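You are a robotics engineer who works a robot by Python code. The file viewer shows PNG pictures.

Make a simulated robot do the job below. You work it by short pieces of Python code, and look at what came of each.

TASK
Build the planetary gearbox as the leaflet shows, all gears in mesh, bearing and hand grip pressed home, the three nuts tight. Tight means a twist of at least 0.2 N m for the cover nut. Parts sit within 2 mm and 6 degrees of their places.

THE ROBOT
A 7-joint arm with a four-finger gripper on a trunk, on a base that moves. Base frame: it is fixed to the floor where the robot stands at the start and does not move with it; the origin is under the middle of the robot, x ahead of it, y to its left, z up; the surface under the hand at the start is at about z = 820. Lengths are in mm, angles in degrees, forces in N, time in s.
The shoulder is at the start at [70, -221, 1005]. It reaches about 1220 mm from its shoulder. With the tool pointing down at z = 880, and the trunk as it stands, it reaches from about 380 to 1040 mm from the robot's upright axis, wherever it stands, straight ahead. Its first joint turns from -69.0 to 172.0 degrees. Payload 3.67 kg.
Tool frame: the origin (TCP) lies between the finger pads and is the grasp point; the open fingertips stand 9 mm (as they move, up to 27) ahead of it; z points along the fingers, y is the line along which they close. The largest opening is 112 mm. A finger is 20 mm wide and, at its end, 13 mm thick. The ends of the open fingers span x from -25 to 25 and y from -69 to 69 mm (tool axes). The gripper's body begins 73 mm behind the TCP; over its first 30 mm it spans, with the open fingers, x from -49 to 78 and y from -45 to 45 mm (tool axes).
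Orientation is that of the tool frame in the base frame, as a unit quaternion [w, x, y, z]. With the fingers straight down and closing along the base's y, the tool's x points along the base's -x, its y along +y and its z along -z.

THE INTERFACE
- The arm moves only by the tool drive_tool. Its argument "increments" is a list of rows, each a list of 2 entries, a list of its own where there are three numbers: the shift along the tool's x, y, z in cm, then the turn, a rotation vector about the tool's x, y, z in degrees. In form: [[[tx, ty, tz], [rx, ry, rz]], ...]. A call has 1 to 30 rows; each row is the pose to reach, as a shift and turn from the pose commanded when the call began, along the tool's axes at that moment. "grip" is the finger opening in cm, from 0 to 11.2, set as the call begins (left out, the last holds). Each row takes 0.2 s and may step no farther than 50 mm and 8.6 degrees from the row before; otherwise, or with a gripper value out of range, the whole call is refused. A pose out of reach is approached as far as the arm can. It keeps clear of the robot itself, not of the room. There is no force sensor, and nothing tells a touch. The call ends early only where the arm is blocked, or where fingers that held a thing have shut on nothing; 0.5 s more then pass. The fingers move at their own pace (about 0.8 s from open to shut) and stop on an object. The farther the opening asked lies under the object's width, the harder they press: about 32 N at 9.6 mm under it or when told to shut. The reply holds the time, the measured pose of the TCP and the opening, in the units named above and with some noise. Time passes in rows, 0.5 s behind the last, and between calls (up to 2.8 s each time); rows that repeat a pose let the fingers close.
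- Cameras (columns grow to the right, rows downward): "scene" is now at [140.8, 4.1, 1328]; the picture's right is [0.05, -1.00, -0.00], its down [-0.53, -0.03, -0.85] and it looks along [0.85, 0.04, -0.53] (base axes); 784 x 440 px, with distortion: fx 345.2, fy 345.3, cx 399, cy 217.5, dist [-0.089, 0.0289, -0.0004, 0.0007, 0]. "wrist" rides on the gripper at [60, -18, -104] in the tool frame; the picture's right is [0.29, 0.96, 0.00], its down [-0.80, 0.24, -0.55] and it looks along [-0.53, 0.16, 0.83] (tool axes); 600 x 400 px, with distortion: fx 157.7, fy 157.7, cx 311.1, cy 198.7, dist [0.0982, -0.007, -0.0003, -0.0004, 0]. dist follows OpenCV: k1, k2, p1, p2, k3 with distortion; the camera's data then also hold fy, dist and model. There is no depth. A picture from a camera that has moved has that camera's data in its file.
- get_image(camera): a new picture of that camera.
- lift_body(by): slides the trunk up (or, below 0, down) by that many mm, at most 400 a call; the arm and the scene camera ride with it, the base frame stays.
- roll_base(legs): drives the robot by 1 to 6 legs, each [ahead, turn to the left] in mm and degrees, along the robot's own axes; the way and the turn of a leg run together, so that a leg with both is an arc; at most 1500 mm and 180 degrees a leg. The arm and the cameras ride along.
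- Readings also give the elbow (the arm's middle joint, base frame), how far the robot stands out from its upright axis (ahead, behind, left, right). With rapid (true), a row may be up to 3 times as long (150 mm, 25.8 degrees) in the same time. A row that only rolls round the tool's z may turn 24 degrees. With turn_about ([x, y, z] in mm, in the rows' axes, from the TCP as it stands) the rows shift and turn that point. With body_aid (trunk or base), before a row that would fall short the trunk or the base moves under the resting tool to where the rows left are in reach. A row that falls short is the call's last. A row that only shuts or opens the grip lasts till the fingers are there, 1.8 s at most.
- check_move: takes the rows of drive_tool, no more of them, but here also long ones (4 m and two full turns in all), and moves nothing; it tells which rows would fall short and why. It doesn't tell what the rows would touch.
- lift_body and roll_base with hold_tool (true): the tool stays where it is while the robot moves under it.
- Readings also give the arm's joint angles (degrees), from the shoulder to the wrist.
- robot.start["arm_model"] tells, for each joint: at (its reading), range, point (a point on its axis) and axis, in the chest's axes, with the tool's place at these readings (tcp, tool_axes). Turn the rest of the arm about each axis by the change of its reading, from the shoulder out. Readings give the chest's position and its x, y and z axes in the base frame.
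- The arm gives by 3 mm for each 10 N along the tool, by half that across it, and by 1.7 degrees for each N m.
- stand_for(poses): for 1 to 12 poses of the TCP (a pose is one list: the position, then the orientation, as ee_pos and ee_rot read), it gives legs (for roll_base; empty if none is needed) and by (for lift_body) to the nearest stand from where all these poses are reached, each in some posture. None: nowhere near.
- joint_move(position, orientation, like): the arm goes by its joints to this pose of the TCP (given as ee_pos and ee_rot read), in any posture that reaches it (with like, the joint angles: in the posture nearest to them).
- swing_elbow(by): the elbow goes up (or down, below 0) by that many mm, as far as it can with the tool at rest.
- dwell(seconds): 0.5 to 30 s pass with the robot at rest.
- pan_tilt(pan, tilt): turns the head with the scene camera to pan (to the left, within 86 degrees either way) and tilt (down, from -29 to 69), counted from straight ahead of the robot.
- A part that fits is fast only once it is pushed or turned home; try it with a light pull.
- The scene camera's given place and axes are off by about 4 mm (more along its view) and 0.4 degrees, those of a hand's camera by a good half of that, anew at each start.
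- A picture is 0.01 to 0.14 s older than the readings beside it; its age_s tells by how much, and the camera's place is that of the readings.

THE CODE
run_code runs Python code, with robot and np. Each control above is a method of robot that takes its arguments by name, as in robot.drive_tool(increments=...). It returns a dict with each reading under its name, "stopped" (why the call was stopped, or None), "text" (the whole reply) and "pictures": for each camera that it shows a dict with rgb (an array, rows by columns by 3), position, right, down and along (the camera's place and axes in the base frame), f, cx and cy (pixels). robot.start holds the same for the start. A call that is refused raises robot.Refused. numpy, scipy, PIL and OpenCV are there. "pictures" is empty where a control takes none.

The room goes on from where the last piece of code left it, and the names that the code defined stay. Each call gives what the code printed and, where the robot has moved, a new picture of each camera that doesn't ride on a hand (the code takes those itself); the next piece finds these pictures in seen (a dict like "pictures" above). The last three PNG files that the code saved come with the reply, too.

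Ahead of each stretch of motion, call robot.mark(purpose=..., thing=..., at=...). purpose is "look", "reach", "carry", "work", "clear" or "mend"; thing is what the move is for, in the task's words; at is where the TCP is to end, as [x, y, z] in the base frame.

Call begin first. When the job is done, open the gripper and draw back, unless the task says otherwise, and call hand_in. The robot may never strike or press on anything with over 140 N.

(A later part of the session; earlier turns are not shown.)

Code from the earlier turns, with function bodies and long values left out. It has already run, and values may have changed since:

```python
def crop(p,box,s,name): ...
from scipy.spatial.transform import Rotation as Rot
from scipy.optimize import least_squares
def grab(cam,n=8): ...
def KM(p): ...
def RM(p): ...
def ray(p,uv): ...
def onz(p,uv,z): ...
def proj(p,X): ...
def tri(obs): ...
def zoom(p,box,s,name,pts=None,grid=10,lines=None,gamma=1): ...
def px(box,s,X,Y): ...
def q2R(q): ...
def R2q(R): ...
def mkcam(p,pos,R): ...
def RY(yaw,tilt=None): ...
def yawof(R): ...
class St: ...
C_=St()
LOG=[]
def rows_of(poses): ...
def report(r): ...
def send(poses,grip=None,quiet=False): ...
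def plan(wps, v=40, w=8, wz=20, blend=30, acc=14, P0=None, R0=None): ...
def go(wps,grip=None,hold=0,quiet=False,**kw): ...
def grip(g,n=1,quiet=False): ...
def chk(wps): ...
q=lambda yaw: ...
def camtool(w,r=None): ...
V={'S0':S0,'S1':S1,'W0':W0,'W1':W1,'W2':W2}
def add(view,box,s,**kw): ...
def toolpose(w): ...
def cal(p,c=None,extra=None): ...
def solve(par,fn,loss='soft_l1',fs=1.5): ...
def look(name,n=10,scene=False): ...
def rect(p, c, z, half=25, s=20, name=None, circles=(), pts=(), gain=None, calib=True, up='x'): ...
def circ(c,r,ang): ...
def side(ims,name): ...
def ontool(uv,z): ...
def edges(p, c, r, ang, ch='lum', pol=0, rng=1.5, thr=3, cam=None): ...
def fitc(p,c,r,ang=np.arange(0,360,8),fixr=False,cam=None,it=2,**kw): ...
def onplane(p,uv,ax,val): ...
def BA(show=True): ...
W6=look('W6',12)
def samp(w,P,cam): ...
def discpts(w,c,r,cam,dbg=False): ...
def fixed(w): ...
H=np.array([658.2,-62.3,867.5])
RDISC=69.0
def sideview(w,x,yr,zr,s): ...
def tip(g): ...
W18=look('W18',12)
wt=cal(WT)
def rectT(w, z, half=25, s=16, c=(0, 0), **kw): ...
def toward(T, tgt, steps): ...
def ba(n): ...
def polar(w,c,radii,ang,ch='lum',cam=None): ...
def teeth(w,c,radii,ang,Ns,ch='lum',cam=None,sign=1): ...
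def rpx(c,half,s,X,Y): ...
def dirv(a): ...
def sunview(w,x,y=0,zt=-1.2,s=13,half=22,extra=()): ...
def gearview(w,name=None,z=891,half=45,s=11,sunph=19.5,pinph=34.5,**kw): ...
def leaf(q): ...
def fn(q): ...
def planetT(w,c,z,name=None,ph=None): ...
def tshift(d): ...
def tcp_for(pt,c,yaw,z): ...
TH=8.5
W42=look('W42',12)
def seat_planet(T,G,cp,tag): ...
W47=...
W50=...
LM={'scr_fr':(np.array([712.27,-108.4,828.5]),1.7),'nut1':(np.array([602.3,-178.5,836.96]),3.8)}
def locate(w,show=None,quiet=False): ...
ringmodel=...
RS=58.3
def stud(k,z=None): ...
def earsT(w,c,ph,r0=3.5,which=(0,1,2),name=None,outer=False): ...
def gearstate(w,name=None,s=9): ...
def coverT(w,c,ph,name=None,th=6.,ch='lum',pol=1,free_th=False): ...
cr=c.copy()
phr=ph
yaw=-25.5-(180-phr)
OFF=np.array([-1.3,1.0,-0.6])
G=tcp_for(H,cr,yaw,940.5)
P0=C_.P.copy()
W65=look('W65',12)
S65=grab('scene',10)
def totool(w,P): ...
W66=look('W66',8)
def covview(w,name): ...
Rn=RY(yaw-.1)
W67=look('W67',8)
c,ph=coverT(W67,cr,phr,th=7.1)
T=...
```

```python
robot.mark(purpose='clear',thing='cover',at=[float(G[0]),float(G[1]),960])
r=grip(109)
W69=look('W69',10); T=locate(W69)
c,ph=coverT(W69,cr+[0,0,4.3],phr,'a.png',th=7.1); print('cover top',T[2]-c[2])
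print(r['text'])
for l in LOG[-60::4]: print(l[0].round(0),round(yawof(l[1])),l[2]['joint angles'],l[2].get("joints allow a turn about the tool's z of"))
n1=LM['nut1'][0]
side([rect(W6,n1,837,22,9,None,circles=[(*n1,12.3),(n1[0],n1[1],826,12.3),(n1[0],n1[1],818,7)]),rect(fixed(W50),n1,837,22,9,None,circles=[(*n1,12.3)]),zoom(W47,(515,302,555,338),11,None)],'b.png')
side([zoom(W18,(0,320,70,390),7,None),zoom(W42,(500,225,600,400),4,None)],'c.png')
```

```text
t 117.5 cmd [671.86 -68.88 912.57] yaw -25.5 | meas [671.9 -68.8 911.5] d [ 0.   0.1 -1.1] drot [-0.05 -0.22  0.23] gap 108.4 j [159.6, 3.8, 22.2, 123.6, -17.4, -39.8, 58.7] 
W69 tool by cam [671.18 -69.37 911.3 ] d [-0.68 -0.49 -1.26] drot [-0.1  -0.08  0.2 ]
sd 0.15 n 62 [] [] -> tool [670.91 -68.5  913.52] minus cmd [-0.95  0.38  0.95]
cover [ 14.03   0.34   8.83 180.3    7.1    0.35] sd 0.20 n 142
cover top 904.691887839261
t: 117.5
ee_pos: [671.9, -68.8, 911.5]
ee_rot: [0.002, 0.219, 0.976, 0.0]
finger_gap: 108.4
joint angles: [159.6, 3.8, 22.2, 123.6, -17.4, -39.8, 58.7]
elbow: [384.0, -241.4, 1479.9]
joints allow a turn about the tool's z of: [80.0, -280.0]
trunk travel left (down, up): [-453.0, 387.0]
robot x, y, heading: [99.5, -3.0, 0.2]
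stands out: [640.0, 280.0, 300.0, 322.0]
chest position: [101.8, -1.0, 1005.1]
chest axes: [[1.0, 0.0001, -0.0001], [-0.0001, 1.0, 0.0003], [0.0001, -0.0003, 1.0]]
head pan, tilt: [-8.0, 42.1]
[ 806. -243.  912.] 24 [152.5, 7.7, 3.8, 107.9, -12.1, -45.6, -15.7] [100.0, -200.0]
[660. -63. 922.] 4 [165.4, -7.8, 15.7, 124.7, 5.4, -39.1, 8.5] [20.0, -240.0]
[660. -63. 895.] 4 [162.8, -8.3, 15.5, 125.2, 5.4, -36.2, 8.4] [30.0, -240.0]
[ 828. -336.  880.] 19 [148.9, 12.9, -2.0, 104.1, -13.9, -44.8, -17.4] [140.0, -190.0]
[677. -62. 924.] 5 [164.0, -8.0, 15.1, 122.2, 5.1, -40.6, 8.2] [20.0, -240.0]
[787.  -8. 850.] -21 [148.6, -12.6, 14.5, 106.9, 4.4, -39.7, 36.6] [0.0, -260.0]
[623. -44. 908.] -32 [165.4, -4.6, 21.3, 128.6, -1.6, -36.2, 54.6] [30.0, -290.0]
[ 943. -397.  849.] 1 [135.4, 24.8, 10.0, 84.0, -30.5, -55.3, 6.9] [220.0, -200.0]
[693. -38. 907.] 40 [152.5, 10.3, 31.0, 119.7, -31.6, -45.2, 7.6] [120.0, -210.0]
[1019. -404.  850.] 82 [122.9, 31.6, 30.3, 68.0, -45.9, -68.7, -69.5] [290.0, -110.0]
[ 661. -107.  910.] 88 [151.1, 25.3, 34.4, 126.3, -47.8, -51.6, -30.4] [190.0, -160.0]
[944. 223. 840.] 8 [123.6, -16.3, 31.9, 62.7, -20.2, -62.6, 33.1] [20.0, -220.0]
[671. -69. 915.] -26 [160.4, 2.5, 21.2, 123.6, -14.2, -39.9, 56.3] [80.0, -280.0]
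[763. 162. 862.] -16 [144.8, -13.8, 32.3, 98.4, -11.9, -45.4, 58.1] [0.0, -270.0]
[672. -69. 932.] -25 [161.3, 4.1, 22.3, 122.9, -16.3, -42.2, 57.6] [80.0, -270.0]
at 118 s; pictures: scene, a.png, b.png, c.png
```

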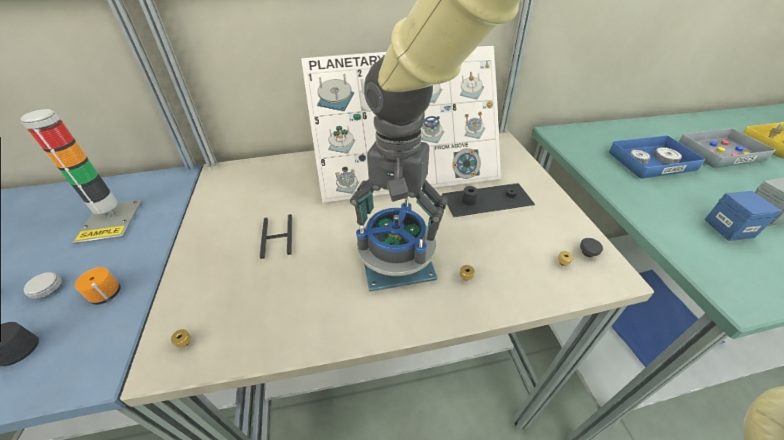

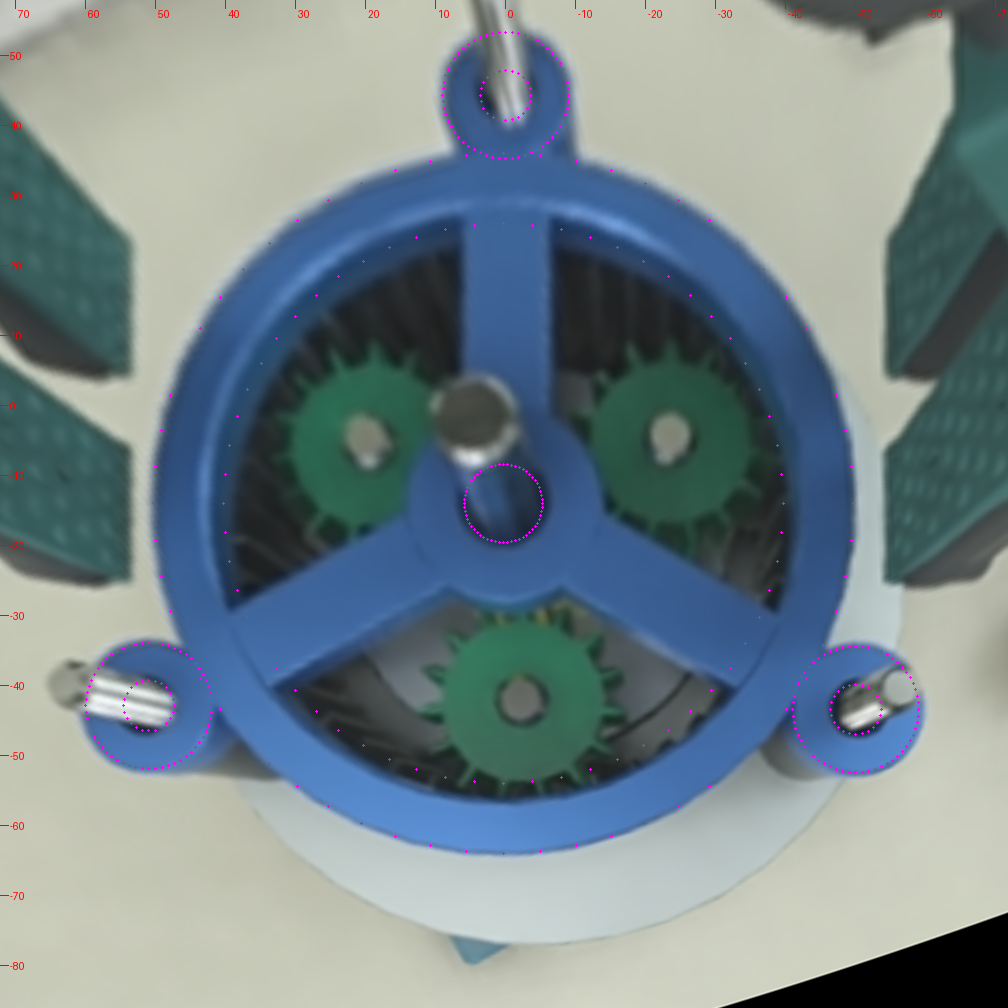

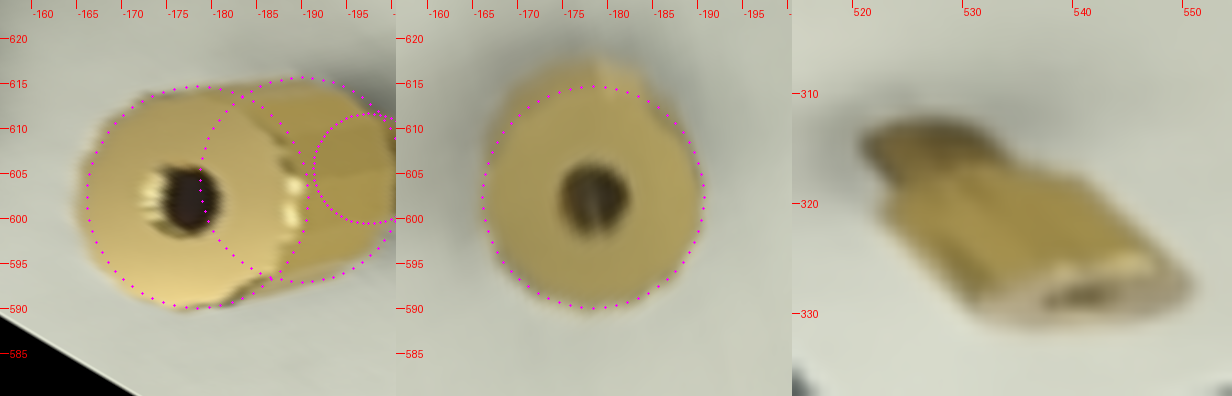

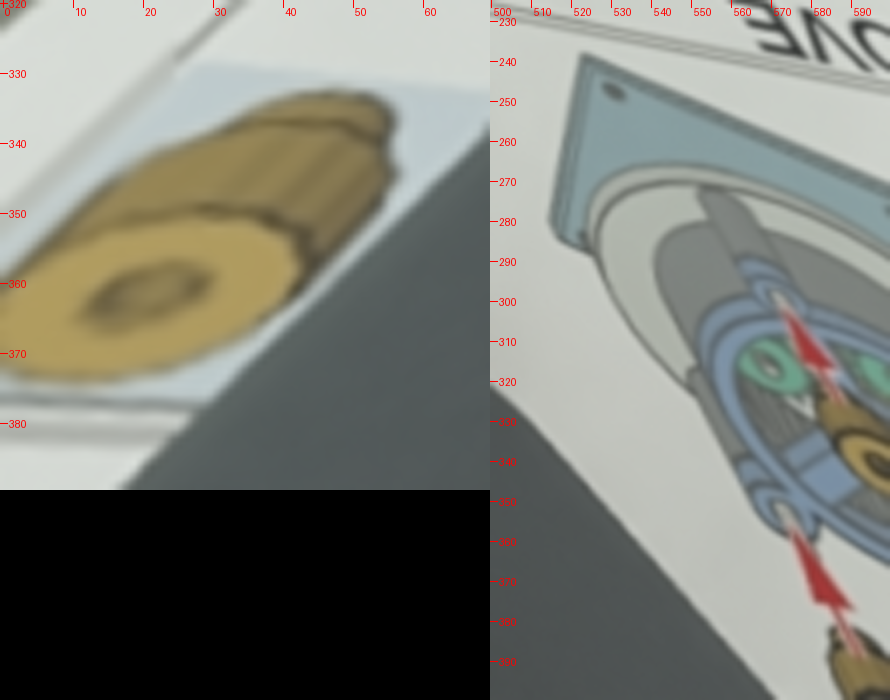

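```python
def plan(wps,v=40,w=8,blend=30,acc=14,P0=None,yaw0=None):
    # upright hand, yaw unwrapped
    Ps=[np.r_[C_.P if P0 is None else P0,C_.yaw if yaw0 is None else yaw0]]
    for p,y in wps: Ps.append(np.r_[p,Ps[-1][3] if y is None else y])
    n=len(Ps)-1
    L=[max(np.linalg.norm((Ps[i+1]-Ps[i])[:3]),abs(Ps[i+1][3]-Ps[i][3])*v/w,1e-3) for i in range(n)]
    S=np.r_[0,np.cumsum(L)]
    b=[0]+[min(blend,L[i-1]*(.5 if i>1 else .7),L[i]*(.5 if i<n-1 else .7)) for i in range(1,n)]+[0]
    def ramp(x,bb): return max(x,0) if abs(x)>=bb else (x+bb)**2/(4*bb)
    at=lambda s:Ps[0]+sum((ramp(s-S[i],b[i])-ramp(s-S[i+1],b[i+1]))/L[i]*(Ps[i+1]-Ps[i]) for i in range(n))
    N=1
    while True:
        stp=np.array([min(v,acc*(i+.7),acc*(N-i-.4)) for i in range(N)])
        if stp.sum()>=S[-1]: break
        N+=1
    X=[at(s) for s in np.cumsum(stp)/stp.sum()*S[-1]]; X[-1]=Ps[-1]
    return [(x[:3],RY(x[3])) for x in X]
C_.yaw=yawof(C_.R)
def send(poses,grip=None,quiet=False,**kw0):
    r=None
    for i in range(0,len(poses),30):
        ch=poses[i:i+30]; kw=dict(kw0)
        if grip is not None and i==0: kw['grip']=grip/10
        r=robot.drive_tool(increments=rows_of(ch),**kw)
        for P,R in ch: C_.yaw+=(yawof(R)-C_.yaw+180)%360-180
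        C_.P,C_.R=np.array(ch[-1][0],float),ch[-1][1].copy(); C_.last=r
        LOG.append((C_.P.copy(),C_.R.copy(),{k:v for k,v in r.items() if k!='pictures'}))
        if r['stopped']:
            print(r['text']); report(r); raise RuntimeError('stopped')
    if not quiet: report(r)
    return r
OFF=np.array([-1.0,0.3,-0.3])
G=n1.copy(); G[2]=880
P0=C_.P.copy()
wps=[((P0[0],P0[1],962),C_.yaw),((G[0]+3,G[1]+3,968),150),((G[0]+1,G[1],905),180),(G-OFF,180)]
po=plan(wps,blend=30,v=40,w=8.4,acc=18); print(len(po))
def chkp(po):
    k=max(1,int(np.ceil(len(po)/28))); sel=po[::-1][::k][::-1]
    return robot.check_move(increments=rows_of(sel))['text']
print(chkp(po))
s1=stud(1,945)
print(chkp(po+plan([((G[0],G[1],975),180),((s1[0],s1[1],975),180),(s1,180),(s1,-100)],P0=G,yaw0=180)))
print([ (p.round(0),round(yawof(R))) for p,R in po[:6]])
```

```text
29
would fall short: row 13, 14 (row 13: joint 1, 7 at its end (1 is at the shoulder); short by 4.0 mm and 60.0 degrees; another posture of the arm reaches the last pose; with body_aid the robot looks for a place from which the rows are in reach)
would fall short: row 11, 12, 13 (row 11: joint 1, 7 at its end (1 is at the shoulder); short by 64.0 mm and 0.0 degrees; another posture of the arm reaches the last pose; with body_aid the robot looks for a place from which the rows are in reach)
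[(array([672., -69., 925.]), -26), (array([672., -69., 950.]), -25), (array([669., -73., 962.]), -19), (array([666., -78., 963.]), -11), (array([663., -83., 963.]), -3), (array([660., -88., 963.]), 6)]
at 118 s; pictures: scene
```

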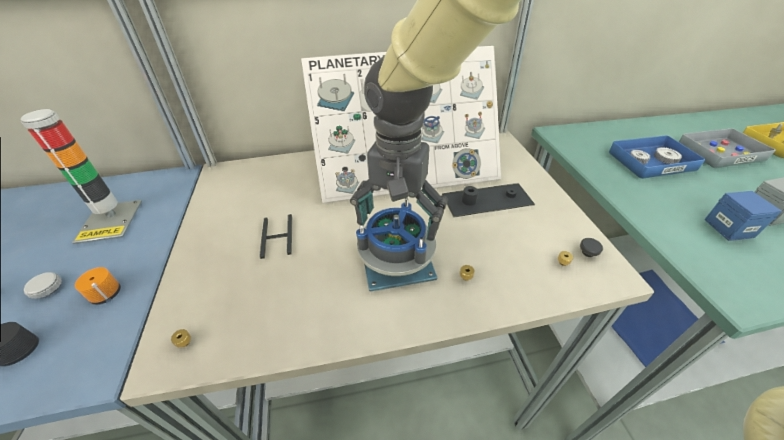

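```python
def rows_of(poses):
    out=[]; prev=np.zeros(3)
    for P,R in poses:
        v=Rot.from_matrix(C_.R.T@R).as_rotvec(degrees=True); a=np.linalg.norm(v)
        u=v/a if a>1e-6 else np.array([0,0,1.])
        v=min([u*(a+360*k) for k in (-2,-1,0,1,2)],key=lambda x:np.linalg.norm(x-prev)); prev=v
        out.append([list(map(float,(C_.R.T@(P-C_.P))/10)),list(map(float,v))])
    return out
print(chkp(po))
print(chkp(po+plan([((G[0],G[1],965),180),((s1[0],s1[1],965),180),(s1,180),(s1,-100)],P0=G,yaw0=180)))
for k in (0,2):
    s=stud(k,950); print(k,chkp(plan([((P0[0],P0[1],968),C_.yaw),((s[0],s[1],968),180),(s,180),(s,-100)])))
```

```text
every row is in reach
every row is in reach
0 every row is in reach
2 every row is in reach
at 118 s; pictures: scene
```

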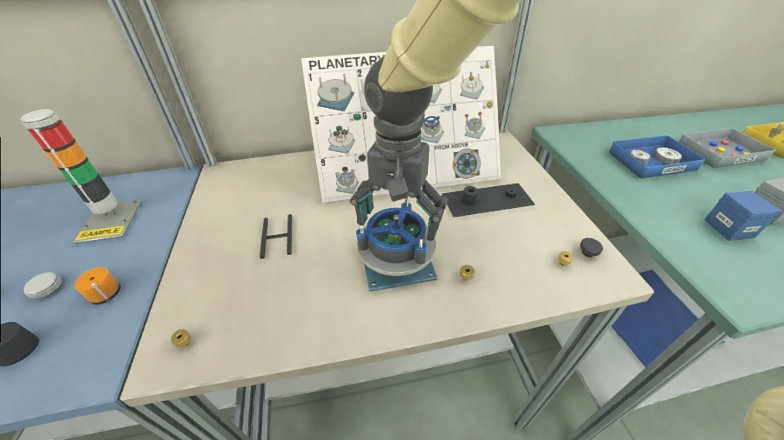

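```python
r=go([((P0[0],P0[1],960),None)],acc=16,quiet=True)
W70=look('W70',10); T=locate(W70); c,ph=coverT(W70,[14,0,T[2]-902.6],180.3,'c.png',th=7.1); print('cover top',T[2]-c[2])
robot.mark(purpose='reach',thing='cover nut',at=[float(G[0]),float(G[1]),853])
r=go([((G[0]+3,G[1]+3,966),150),((G[0]+1,G[1],905),180),(G-OFF,180)],blend=30,v=40,w=8.4,acc=20,grip=38)
W71=look('W71',12); T=locate(W71,'b.png')
def nutT(w,c,name=None,half=22,s=14):
    c=np.array(c,float)
    ch,rh,sd,e=fitc(w,c,3.9,ang=np.arange(0,360,12),pol=1,cam=wt,rng=2.5,it=4)
    print('nut hole',ch.round(2),'r %.2f sd %.2f'%(rh,sd))
    im=rectT(w,c[2],half,s,c=ch[:2],circles=[(*ch,3.9),(*ch,12.3)],name=name)
    return ch,im
c,im=nutT(W71,[0,0,T[2]-837],'a.png'); print(r['text'])
```

```text
W70 tool by cam [670.46 -67.99 960.84] d [-1.4   0.89  0.84] drot [-0.08 -0.12  0.25]
sd 0.07 n 97 [] [] -> tool [671.34 -67.66 960.3 ] minus cmd [-0.52  1.22  0.3 ]
cover [ 14.62  -0.39  57.56 180.26   7.1    0.33] sd 0.24 n 149
cover top 902.7470586347072
t 124.4 cmd [ 603.3 -178.8  880.3] yaw 180.0 | meas [ 601.1 -179.   880. ] d [-2.2 -0.2 -0.3] drot [-0.11  0.23  0.  ] gap 37.7 j [139.5, 48.8, 48.1, 136.0, -68.3, -68.6, -108.8] 
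W71 tool by cam [ 603.09 -178.04  879.47] d [-0.21  0.76 -0.83] drot [0.03 0.07 0.09]
sd 0.08 n 9 ['nut1', 'scr_nr'] [-0.03 -0.   -0.   -0.04] -> tool [ 601.93 -178.02  878.93] minus cmd [-1.37  0.78 -1.37]
nut hole [ 0.41  0.48 41.93] r 3.81 sd 0.09
t: 124.4
ee_pos: [601.1, -179.0, 880.0]
ee_rot: [0.001, 1.0, 0.0, -0.002]
finger_gap: 37.7
joint angles: [139.5, 48.8, 48.1, 136.0, -68.3, -68.6, -108.8]
elbow: [425.5, -594.6, 1264.9]
joints allow a turn about the tool's z of: [360.0, -60.0]
trunk travel left (down, up): [-453.0, 387.0]
robot x, y, heading: [99.4, -3.0, 0.2]
stands out: [588.0, 280.0, 300.0, 689.0]
chest position: [101.8, -1.2, 1004.6]
chest axes: [[1.0, 0.0, -0.0002], [0.0, 1.0, 0.0005], [0.0002, -0.0005, 1.0]]
head pan, tilt: [-8.0, 42.1]
at 124 s; pictures: scene, c.png, b.png, a.png
```

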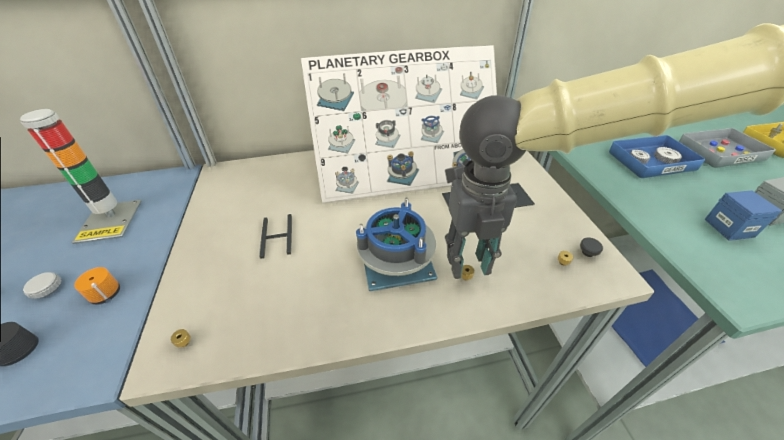

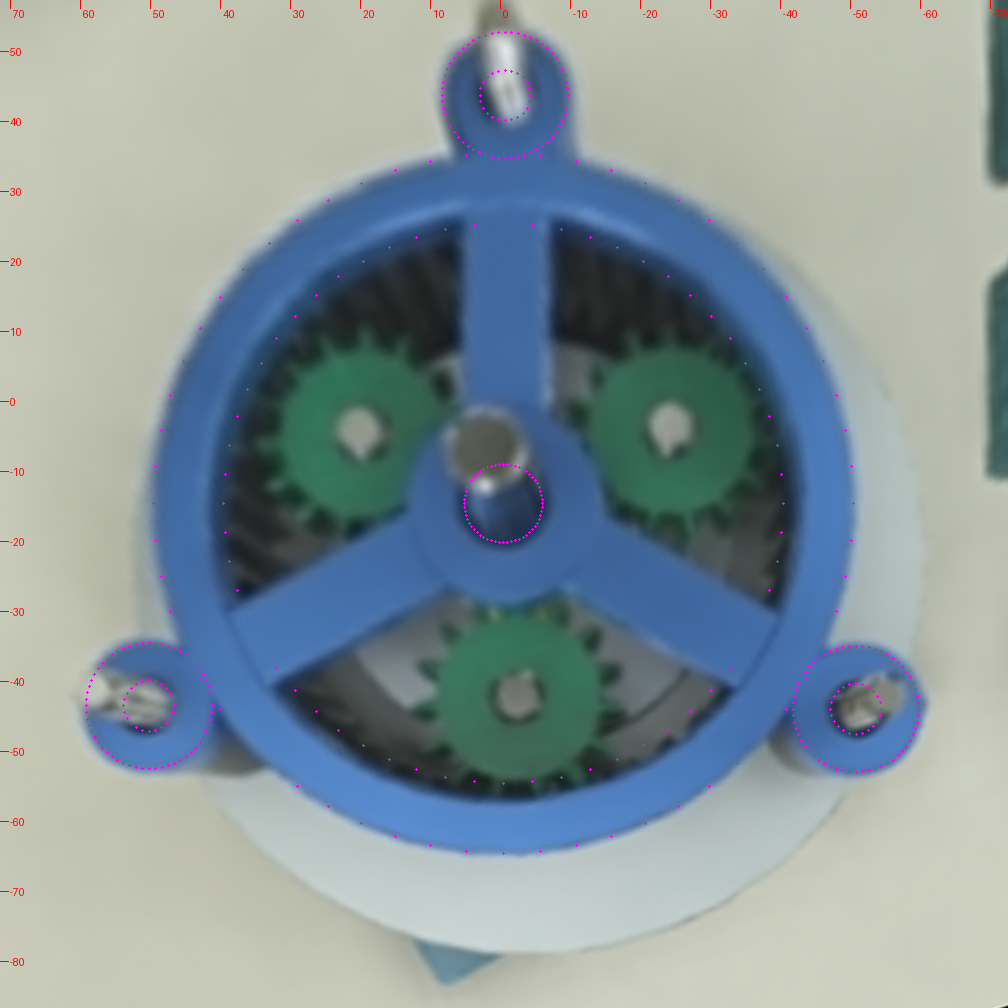

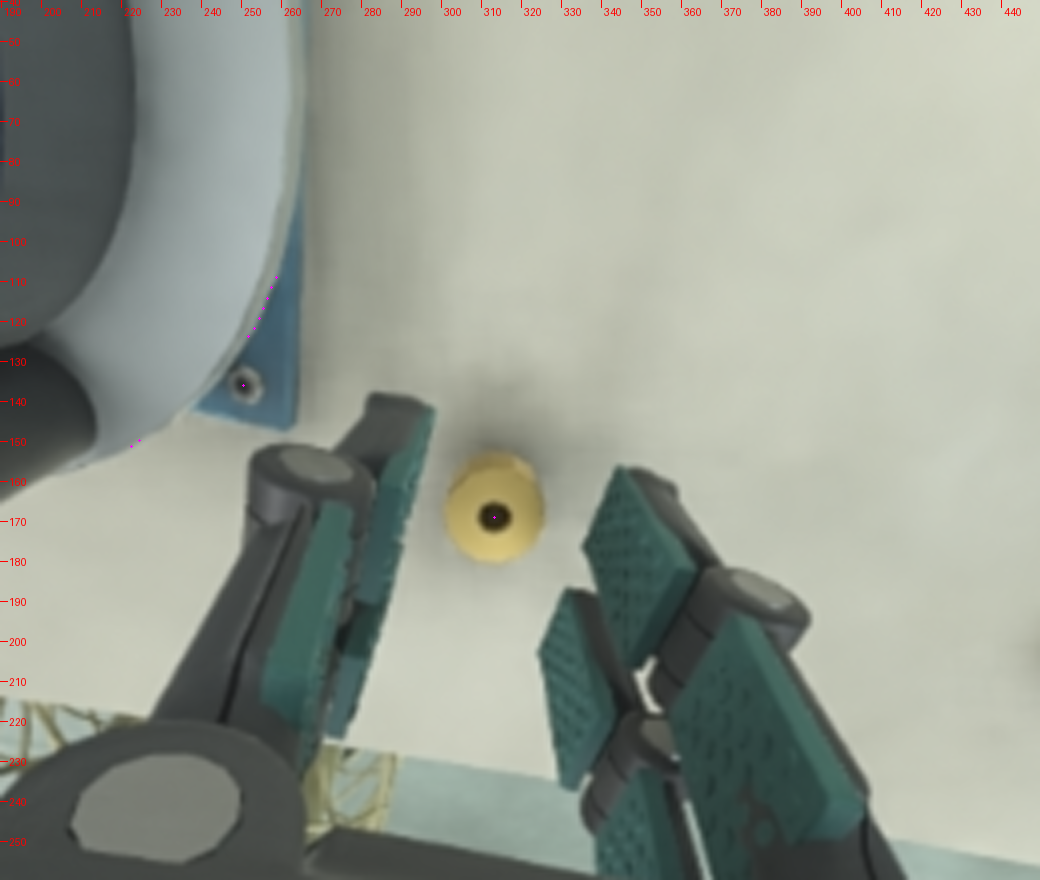

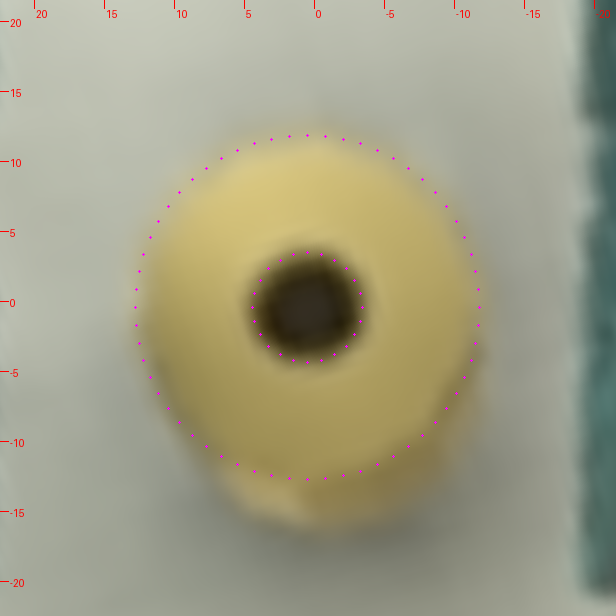

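```python
COV=np.r_[(T*0+W70['T']+toolpose(W70)[1]@np.array([14.62,-.39,57.56]))]; print('cover centre',COV)
r=go([(tshift([.4,.4,25.9]),None)],acc=10)
W72=look('W72',8); T=locate(W72); c1,im1=nutT(W72,[0,0,T[2]-837])
r=grip(16,2)
W73=look('W73',10); c2,im2=nutT(W73,[0,0,T[2]-837])
side([im1,im2],'a.png')
del LM['nut1']
```

```text
cover centre [658.0695684  -61.85449884 902.70742245]
t 125.3 cmd [ 603.7 -179.2  854.4] yaw 180.0 | meas [ 603.  -180.   854.7] d [-0.7 -0.8  0.3] drot [ 0.    0.11 -0.23] gap 37.7 j [137.8, 48.3, 46.4, 136.5, -71.1, -66.4, -107.6] 
W72 tool by cam [ 601.81 -178.51  854.54] d [-1.89  0.69  0.14] drot [ 0.05  0.14 -0.1 ]
sd 0.05 n 8 ['nut1', 'scr_nr'] [-0.15  0.02  0.17  0.02] -> tool [ 602.07 -179.06  853.83] minus cmd [-1.63  0.14 -0.57]
nut hole [ 0.15 -0.58 16.83] r 3.89 sd 0.07
t 126.1 cmd [ 603.7 -179.2  854.4] yaw 180.0 | meas [ 603.5 -180.   854.3] d [-0.2 -0.8 -0.1] drot [ 0.11 -0.11  0.  ] gap 22.4 j [137.9, 48.4, 46.3, 136.7, -71.5, -66.3, -107.4] 
W73 tool by cam [ 602.28 -179.01  854.01] d [-1.42  0.19 -0.39] drot [ 0.06 -0.17 -0.08]
nut hole [-0.65  0.14 16.83] r 3.97 sd 0.10
at 126 s; pictures: scene, a.png
```

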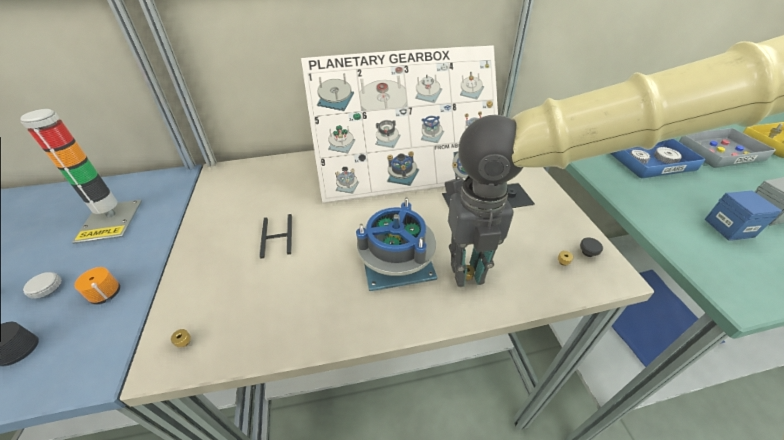

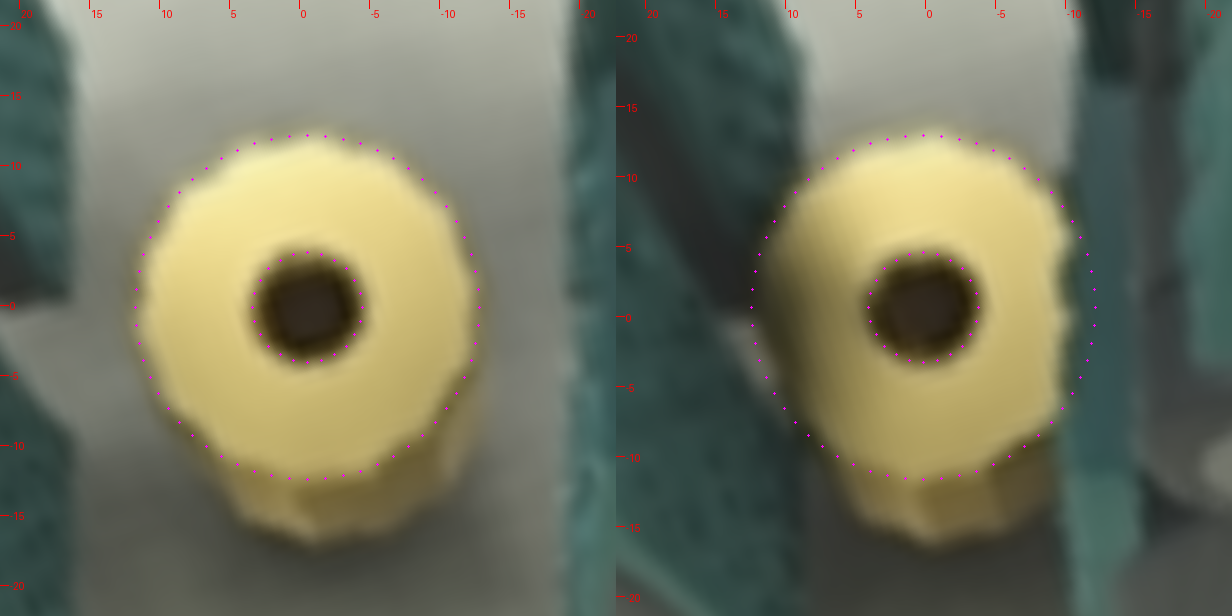

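```python
cn=c2.copy(); k=1; yaw=180
OFF=np.array([-1.4,0.6,-0.5])
G=tcp_for(stud(k),cn,yaw,919+cn[2]+19+3.5)
robot.mark(purpose='carry',thing='cover nut',at=[float(G[0]),float(G[1]),945])
P0=C_.P.copy()
r=go([((P0[0],P0[1],972),None),((G[0]-OFF[0],G[1]-OFF[1],974),yaw),(G-OFF,yaw)],blend=26,v=34,acc=10)
W74=look('W74',12); T=locate(W74); print('want',G)
c,im=nutT(W74,cn)
S74=grab('scene',10); V['S74']=S74
side([im,zoom(S74,(395,200,450,261),10,None)],'a.png')
def overlay(w,name,box=(150,0,450,270),s=4):
    P=np.vstack([circ(c[:3],c[3],np.arange(0,360,3 if c[3]>20 else 12)) for c in ringmodel(COV,94.45)[:1]+ringmodel(COV,94.45)[2::2]]+[circ(H,69,np.arange(0,360,3))]+[circ(stud(k),3,np.arange(0,360,30)) for k in range(3)]+[circ([H[0],H[1],925.3],5,np.arange(0,360,20))])
    zoom(w,box,s,name,pts=proj(cal(fixed(w)),P))
overlay(W74,'b.png')
```

```text
t 128.5 cmd [612.2  -95.79 958.83] yaw 180.0 | meas [611.8 -96.2 958.4] d [-0.4 -0.4 -0.4] drot [ 0.11 -0.11  0.  ] gap 22.4 j [142.4, 38.7, 55.6, 129.9, -56.7, -69.5, -107.2] 
W74 tool by cam [613.29 -95.56 958.94] d [1.08 0.23 0.11] drot [ 0.02 -0.05 -0.01]
sd 0.12 n 68 [] [] -> tool [612.92 -94.87 958.68] minus cmd [ 0.72  0.92 -0.14]
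want [610.80193215 -95.18587466 958.32807014]
nut hole [-0.63  0.08 16.83] r 3.99 sd 0.11
at 128 s; pictures: scene, a.png, b.png
```

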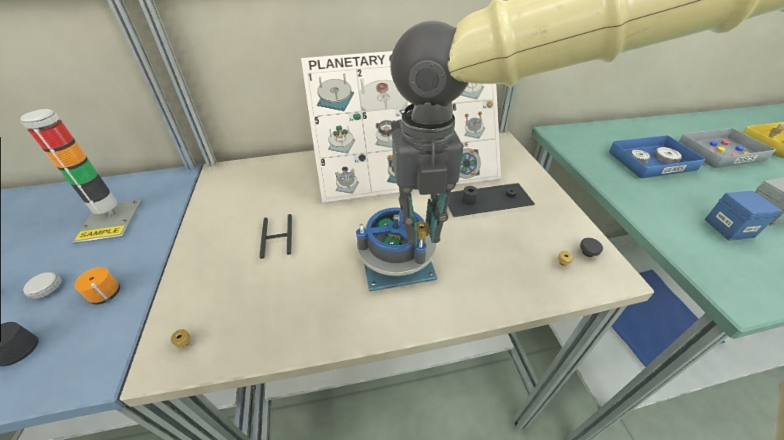

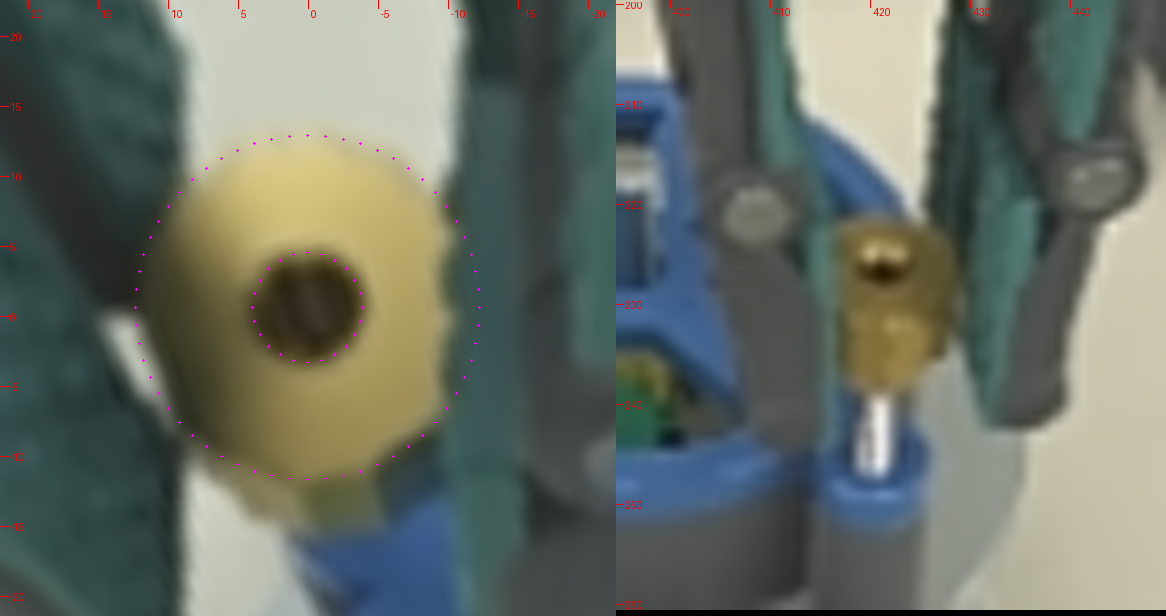

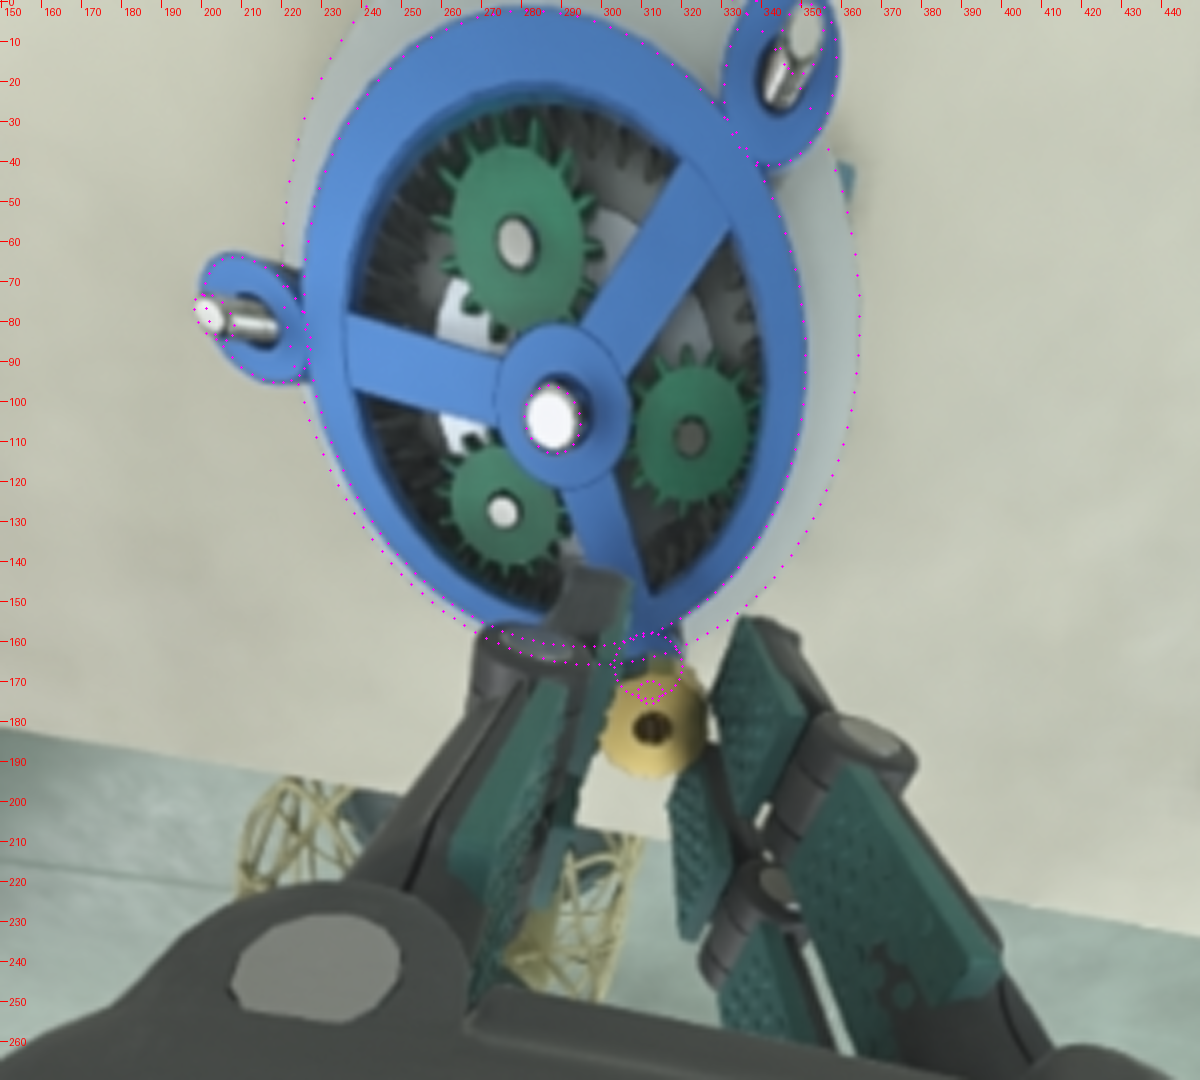

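```python
wf=fixed(W74); e=edges(wf,COV,42.6,np.concatenate([94.45+120*k+np.arange(14,107,3.) for k in range(3)]),ch='blue',pol=1,rng=1.5)
wf=fixed(W70); e=edges(wf,COV,42.6,np.arange(115,195,3.),ch='lum',pol=1,rng=1.5); RIN=np.median(np.hypot(*(onz(cal(wf),e,COV[2])-COV)[:,:2].T)); print('RIN',RIN)
def locate(w,show=None,quiet=False):
    cam0=cal(w); sh=np.zeros(3); ang=np.arange(0,360,1.5); ca,sa=np.cos(np.radians(ang)),np.sin(np.radians(ang))
    Y=lambda a:((a[:,0]+a[:,1])/2-a[:,2])/a.mean(1).clip(1)
    sm=lambda a,t=6:(np.abs(a-np.roll(a,1))<t)&(np.abs(a-np.roll(a,-1))<t)
    er=lambda a:a&np.roll(a,1)&np.roll(a,-1)
    for it in range(3):
        cam=dict(cam0); cam['position']=cam0['position']+sh; rng=2 if it<2 else 1.2
        d=cam['position'][:2]-H[:2]; top=(d[0]*ca+d[1]*sa)<RDISC
        E=[];M=[]
        def addE(c,R,mm,ch,pol,wg):
            e=edges(w,c,R,ang[mm],ch=ch,pol=pol,rng=rng,thr=1.5,cam=cam); E.extend(list(e)); M.extend([(*c,R,wg)]*len(e))
        for istop,m,z in ((1,top,H[2]),(0,~top,H[2]-TH)):
            c=np.r_[H[:2],z]
            i1=samp(w,circ(c,RDISC-2.6,ang),cam); o1=samp(w,circ(c,RDISC+2.6,ang),cam); i2=samp(w,circ(c,RDISC-4,ang),cam)
            li,lo=i1.mean(1),o1.mean(1)
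            be=m&(li>110)&(np.abs(Y(i1))<.05)&sm(li)&sm(lo)&(lo>130)&(Y(o1)-Y(i1)>.045)&bool(istop)&(np.abs(i2.mean(1)-li)<12)
            bl=m&(li>115)&(np.abs(Y(i1))<.12)&(Y(o1)<-.15)&(li-lo>15)&sm(li,10)&sm(lo,10)
            be,bl=er(be),er(bl); lum=be&(lo-li>12)
            for mm,ch,pol,wg in ((lum,'lum',1,1),(be&~lum,'yel',1,.6),(bl,'lum',-1,1 if istop else .6)): addE(c,RDISC,mm,ch,pol,wg)
        n0=len(E)
        away=np.abs((ang-94.45+60)%120-60)
        for c,R,m0 in [(COV,50.33,away>16)]+[(circ(COV,RS,[94.45+120*k])[0],9.33,(np.abs((ang-94.45-120*k+180)%360-180)<115)&(np.arange(len(ang))%5==0)) for k in range(3)]:
            d=cam['position'][:2]-c[:2]; m=m0&((d[0]*ca+d[1]*sa)<R)
            i1=samp(w,circ(c,R-2.4,ang),cam); o1=samp(w,circ(c,R+2.4,ang),cam)
            addE(c,R,m&(Y(i1)<-.3)&(o1.mean(1)-i1.mean(1)>25)&(Y(o1)>-.06),'lum',1,.8)
        d=cam['position'][:2]-COV[:2]; m=(away>13)&((d[0]*ca+d[1]*sa)>RIN)
        i1=samp(w,circ(COV,RIN-2.2,ang),cam); o1=samp(w,circ(COV,RIN+2.4,ang),cam)
        addE(COV,RIN,er(m&(Y(o1)<-.3)&(o1.mean(1)-i1.mean(1)>25)&(Y(i1)>-.15)),'lum',1,.5)
        E=np.array(E);M=np.array(M); D=ray(cam0,E)
        pts=[]
        for k,(P,r0) in LM.items():
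            try:
                ring=samp(w,circ(P,7,np.arange(0,360,30.)),cam)
                if np.mean(Y(ring)<-.12)<.7: continue
                c,r,sd,e=fitc(w,P,r0,ang=np.arange(0,360,15),pol=1,rng=1.5,it=4,cam=cam)
                if len(e)>=21 and sd<.35 and abs(r-r0)<.5 and np.linalg.norm(c-P)<3: pts.append((k,P,proj(cam,c)))
            except Exception as ex: pass
        def f(x):
            o=cam0['position']+x; P=o+D*((M[:,2]-o[2])/D[:,2])[:,None]
            res=[(np.hypot(P[:,0]-M[:,0],P[:,1]-M[:,1])-M[:,3])*M[:,4]]
            for k,Pk,uv in pts:
                dd=ray(cam0,uv)[0]; res.append(((o+dd*(Pk[2]-o[2])/dd[2])-Pk)[:2]*2)
            return np.concatenate(res+[x*.2])
        s=least_squares(f,sh,loss='soft_l1',f_scale=.25); sh=s.x
    w['shift']=sh; T=toolpose(w)[0]+sh; w['T']=T
    if not quiet: print('sd %.2f n %d+%d'%(np.std(s.fun[:len(E)]),n0,len(E)-n0),[k for k,_,_ in pts],'-> tool',T.round(2),'minus cmd',(T-w['cmd'][0]).round(2))
    if show: zoom(w,(150,0,480,270),4,show,pts=np.vstack([E]+[p[2] for p in pts]))
    return T
locate(W69); locate(W70); T=locate(W74)
r=send(toward(T,G,[(.85,956.3)]))
W75=look('W75',8); T=locate(W75,'b.png'); err=G[:2]-T[:2]; print(err)
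if np.linalg.norm(err)<1.1:
    r=send(toward(T,G,[(.8,955.3),(.8,953.5),(.8,951.5)]))
    W76=look('W76',8); T=locate(W76); print(G[:2]-T[:2]); c,im=nutT(W76,cn)
    S76=grab('scene',8); side([im,zoom(S76,(395,200,450,261),10,None)],'a.png')
```

```text
RIN 42.549999999905786
sd 0.12 n 59+243 [] -> tool [670.59 -68.12 911.53] minus cmd [-1.26  0.76 -1.04]
sd 0.12 n 97+256 [] -> tool [671.3  -67.67 960.33] minus cmd [-0.55  1.21  0.33]
sd 0.14 n 69+165 [] -> tool [612.78 -95.08 958.5 ] minus cmd [ 0.58  0.71 -0.32]
t 128.9 cmd [610.52 -95.88 956.62] yaw 180.0 | meas [610.1 -97.2 957. ] d [-0.4 -1.3  0.4] drot [ 0.11 -0.11  0.  ] gap 22.4 j [142.5, 38.8, 55.4, 130.3, -57.0, -69.3, -107.0] 
W75 tool by cam [610.56 -96.43 956.05] d [ 0.03 -0.55 -0.58] drot [ 0.13 -0.2  -0.04]
sd 0.15 n 58+149 [] -> tool [610.3  -96.28 955.87] minus cmd [-0.22 -0.4  -0.75]
[0.50028812 1.09068726]
at 129 s; pictures: scene, b.png
```

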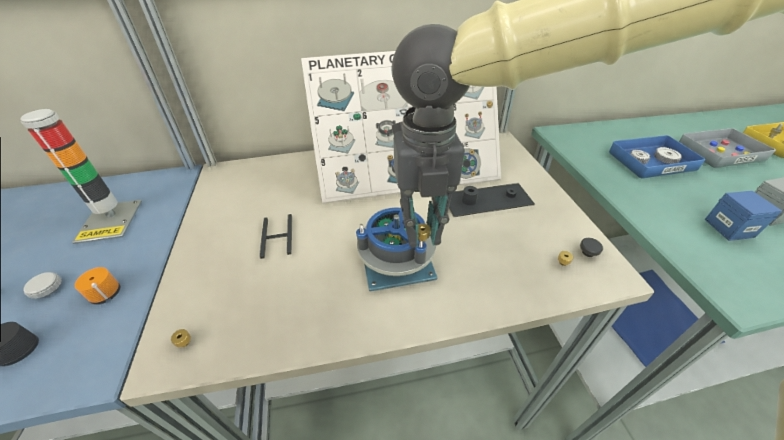

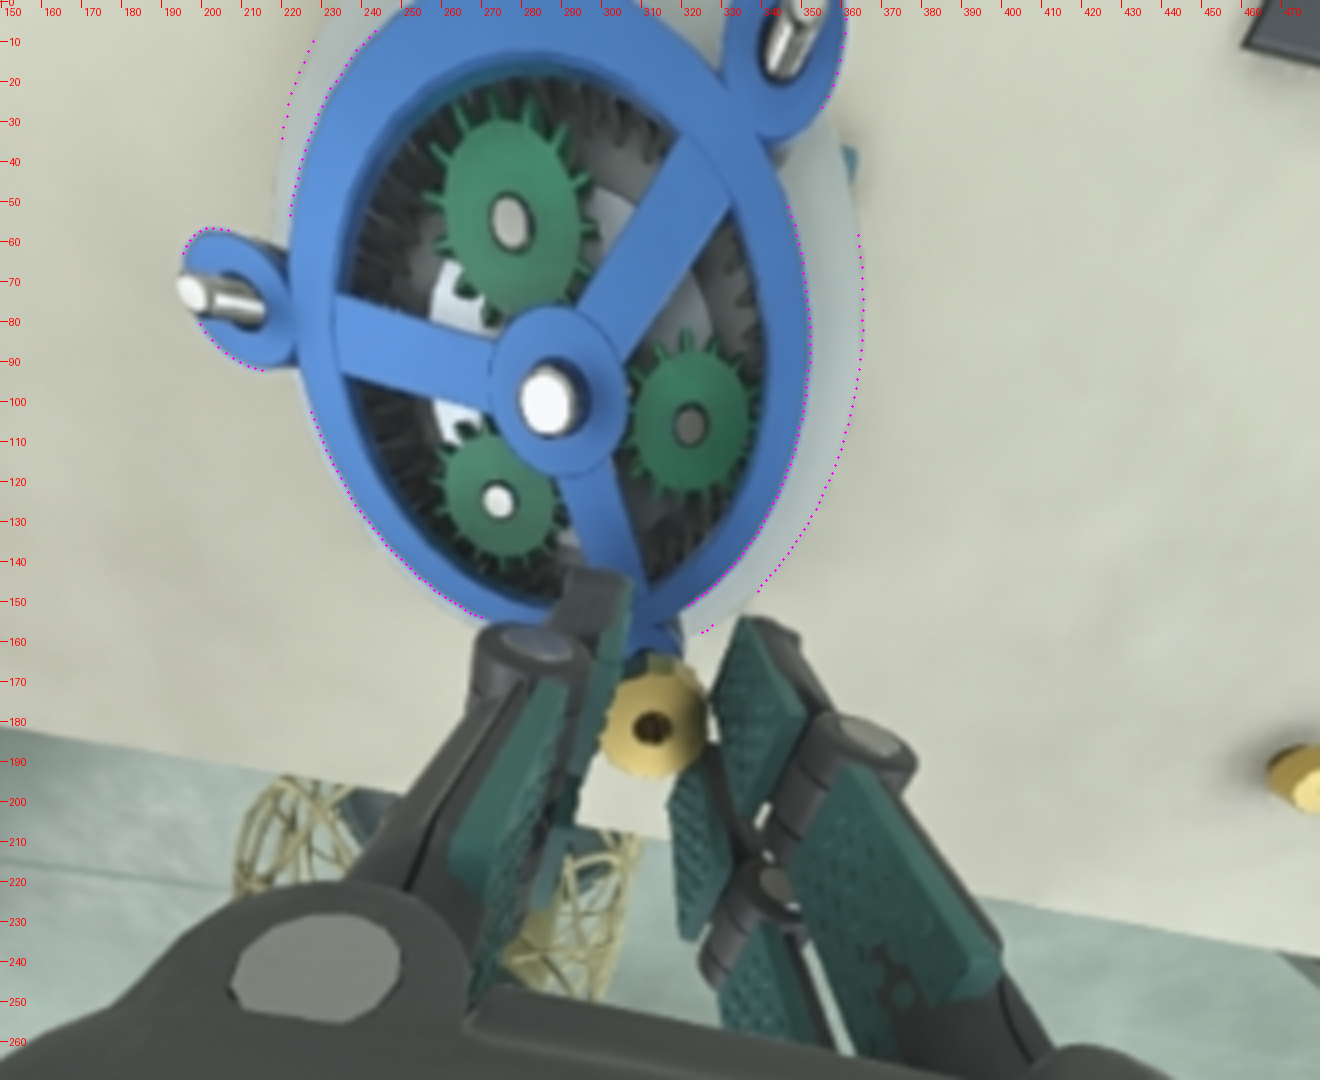

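```python
r=send(toward(T,G,[(.7,955.5),(.7,953.5),(.7,951.3)]))
W76=look('W76',8); T=locate(W76); print(G[:2]-T[:2]); c,im=nutT(W76,cn)
if T[2]<952.4 and np.linalg.norm(c-cn)<.4:
    r=send(toward(T,G,[(.5,948.5),(.5,946)]))
    W77=look('W77',8); T=locate(W77); print(G[:2]-T[:2]); c,im=nutT(W77,cn)
    if T[2]<947.1 and np.linalg.norm(c-cn)<.4:
        r=send(toward(T,G,[(.3,943.5),(.3,941)]))
        W78=look('W78',8); T=locate(W78); print(G[:2]-T[:2]); c,im=nutT(W78,cn)
S76=grab('scene',8); side([im,zoom(S76,(395,200,450,261),10,None)],'a.png')
print('nut bottom',T[2]-cn[2]-19)
```

```text
t 130.1 cmd [610.87 -95.11 952.05] yaw 180.0 | meas [610.2 -94.3 951.5] d [-0.7  0.8 -0.6] drot [-0.11 -0.11  0.  ] gap 22.4 j [141.6, 38.7, 55.8, 130.5, -57.7, -69.2, -106.3] 
W76 tool by cam [611.26 -95.35 952.44] d [ 0.39 -0.24  0.39] drot [-0.01 -0.16 -0.07]
sd 0.13 n 56+147 [] -> tool [610.4  -94.63 951.15] minus cmd [-0.47  0.49 -0.91]
[ 0.40318291 -0.55948626]
nut hole [-0.61  0.11 16.83] r 3.94 sd 0.11
t 131.0 cmd [611.07 -95.39 946.91] yaw 180.0 | meas [609.9 -96.  947.6] d [-1.2 -0.6  0.7] drot [-0.   -0.11  0.  ] gap 22.4 j [141.4, 38.6, 55.5, 130.6, -58.1, -68.8, -106.2] 
W77 tool by cam [611.26 -94.48 947.69] d [0.18 0.91 0.78] drot [ 0.   -0.11 -0.11]
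sd 0.14 n 53+141 [] -> tool [610.62 -94.74 946.79] minus cmd [-0.45  0.66 -0.12]
[ 0.18098983 -0.45076893]
nut hole [-0.64  0.11 16.83] r 3.99 sd 0.10
t 131.6 cmd [611.13 -95.53 941.12] yaw 180.0 | meas [611.1 -96.  944.5] d [-0.  -0.5  3.4] drot [-0.   -0.11  0.  ] gap 22.4 j [141.3, 38.6, 55.2, 130.8, -58.4, -68.5, -106.0] 
W78 tool by cam [611.27 -94.74 943.58] d [0.14 0.79 2.46] drot [-0.   -0.21 -0.06]
sd 0.13 n 49+143 [] -> tool [610.46 -95.27 943.95] minus cmd [-0.67  0.25  2.84]
[0.34416427 0.08810549]
nut hole [-0.63  0.13 16.83] r 3.92 sd 0.08
nut bottom 908.1233651714756
at 132 s; pictures: scene, a.png
```

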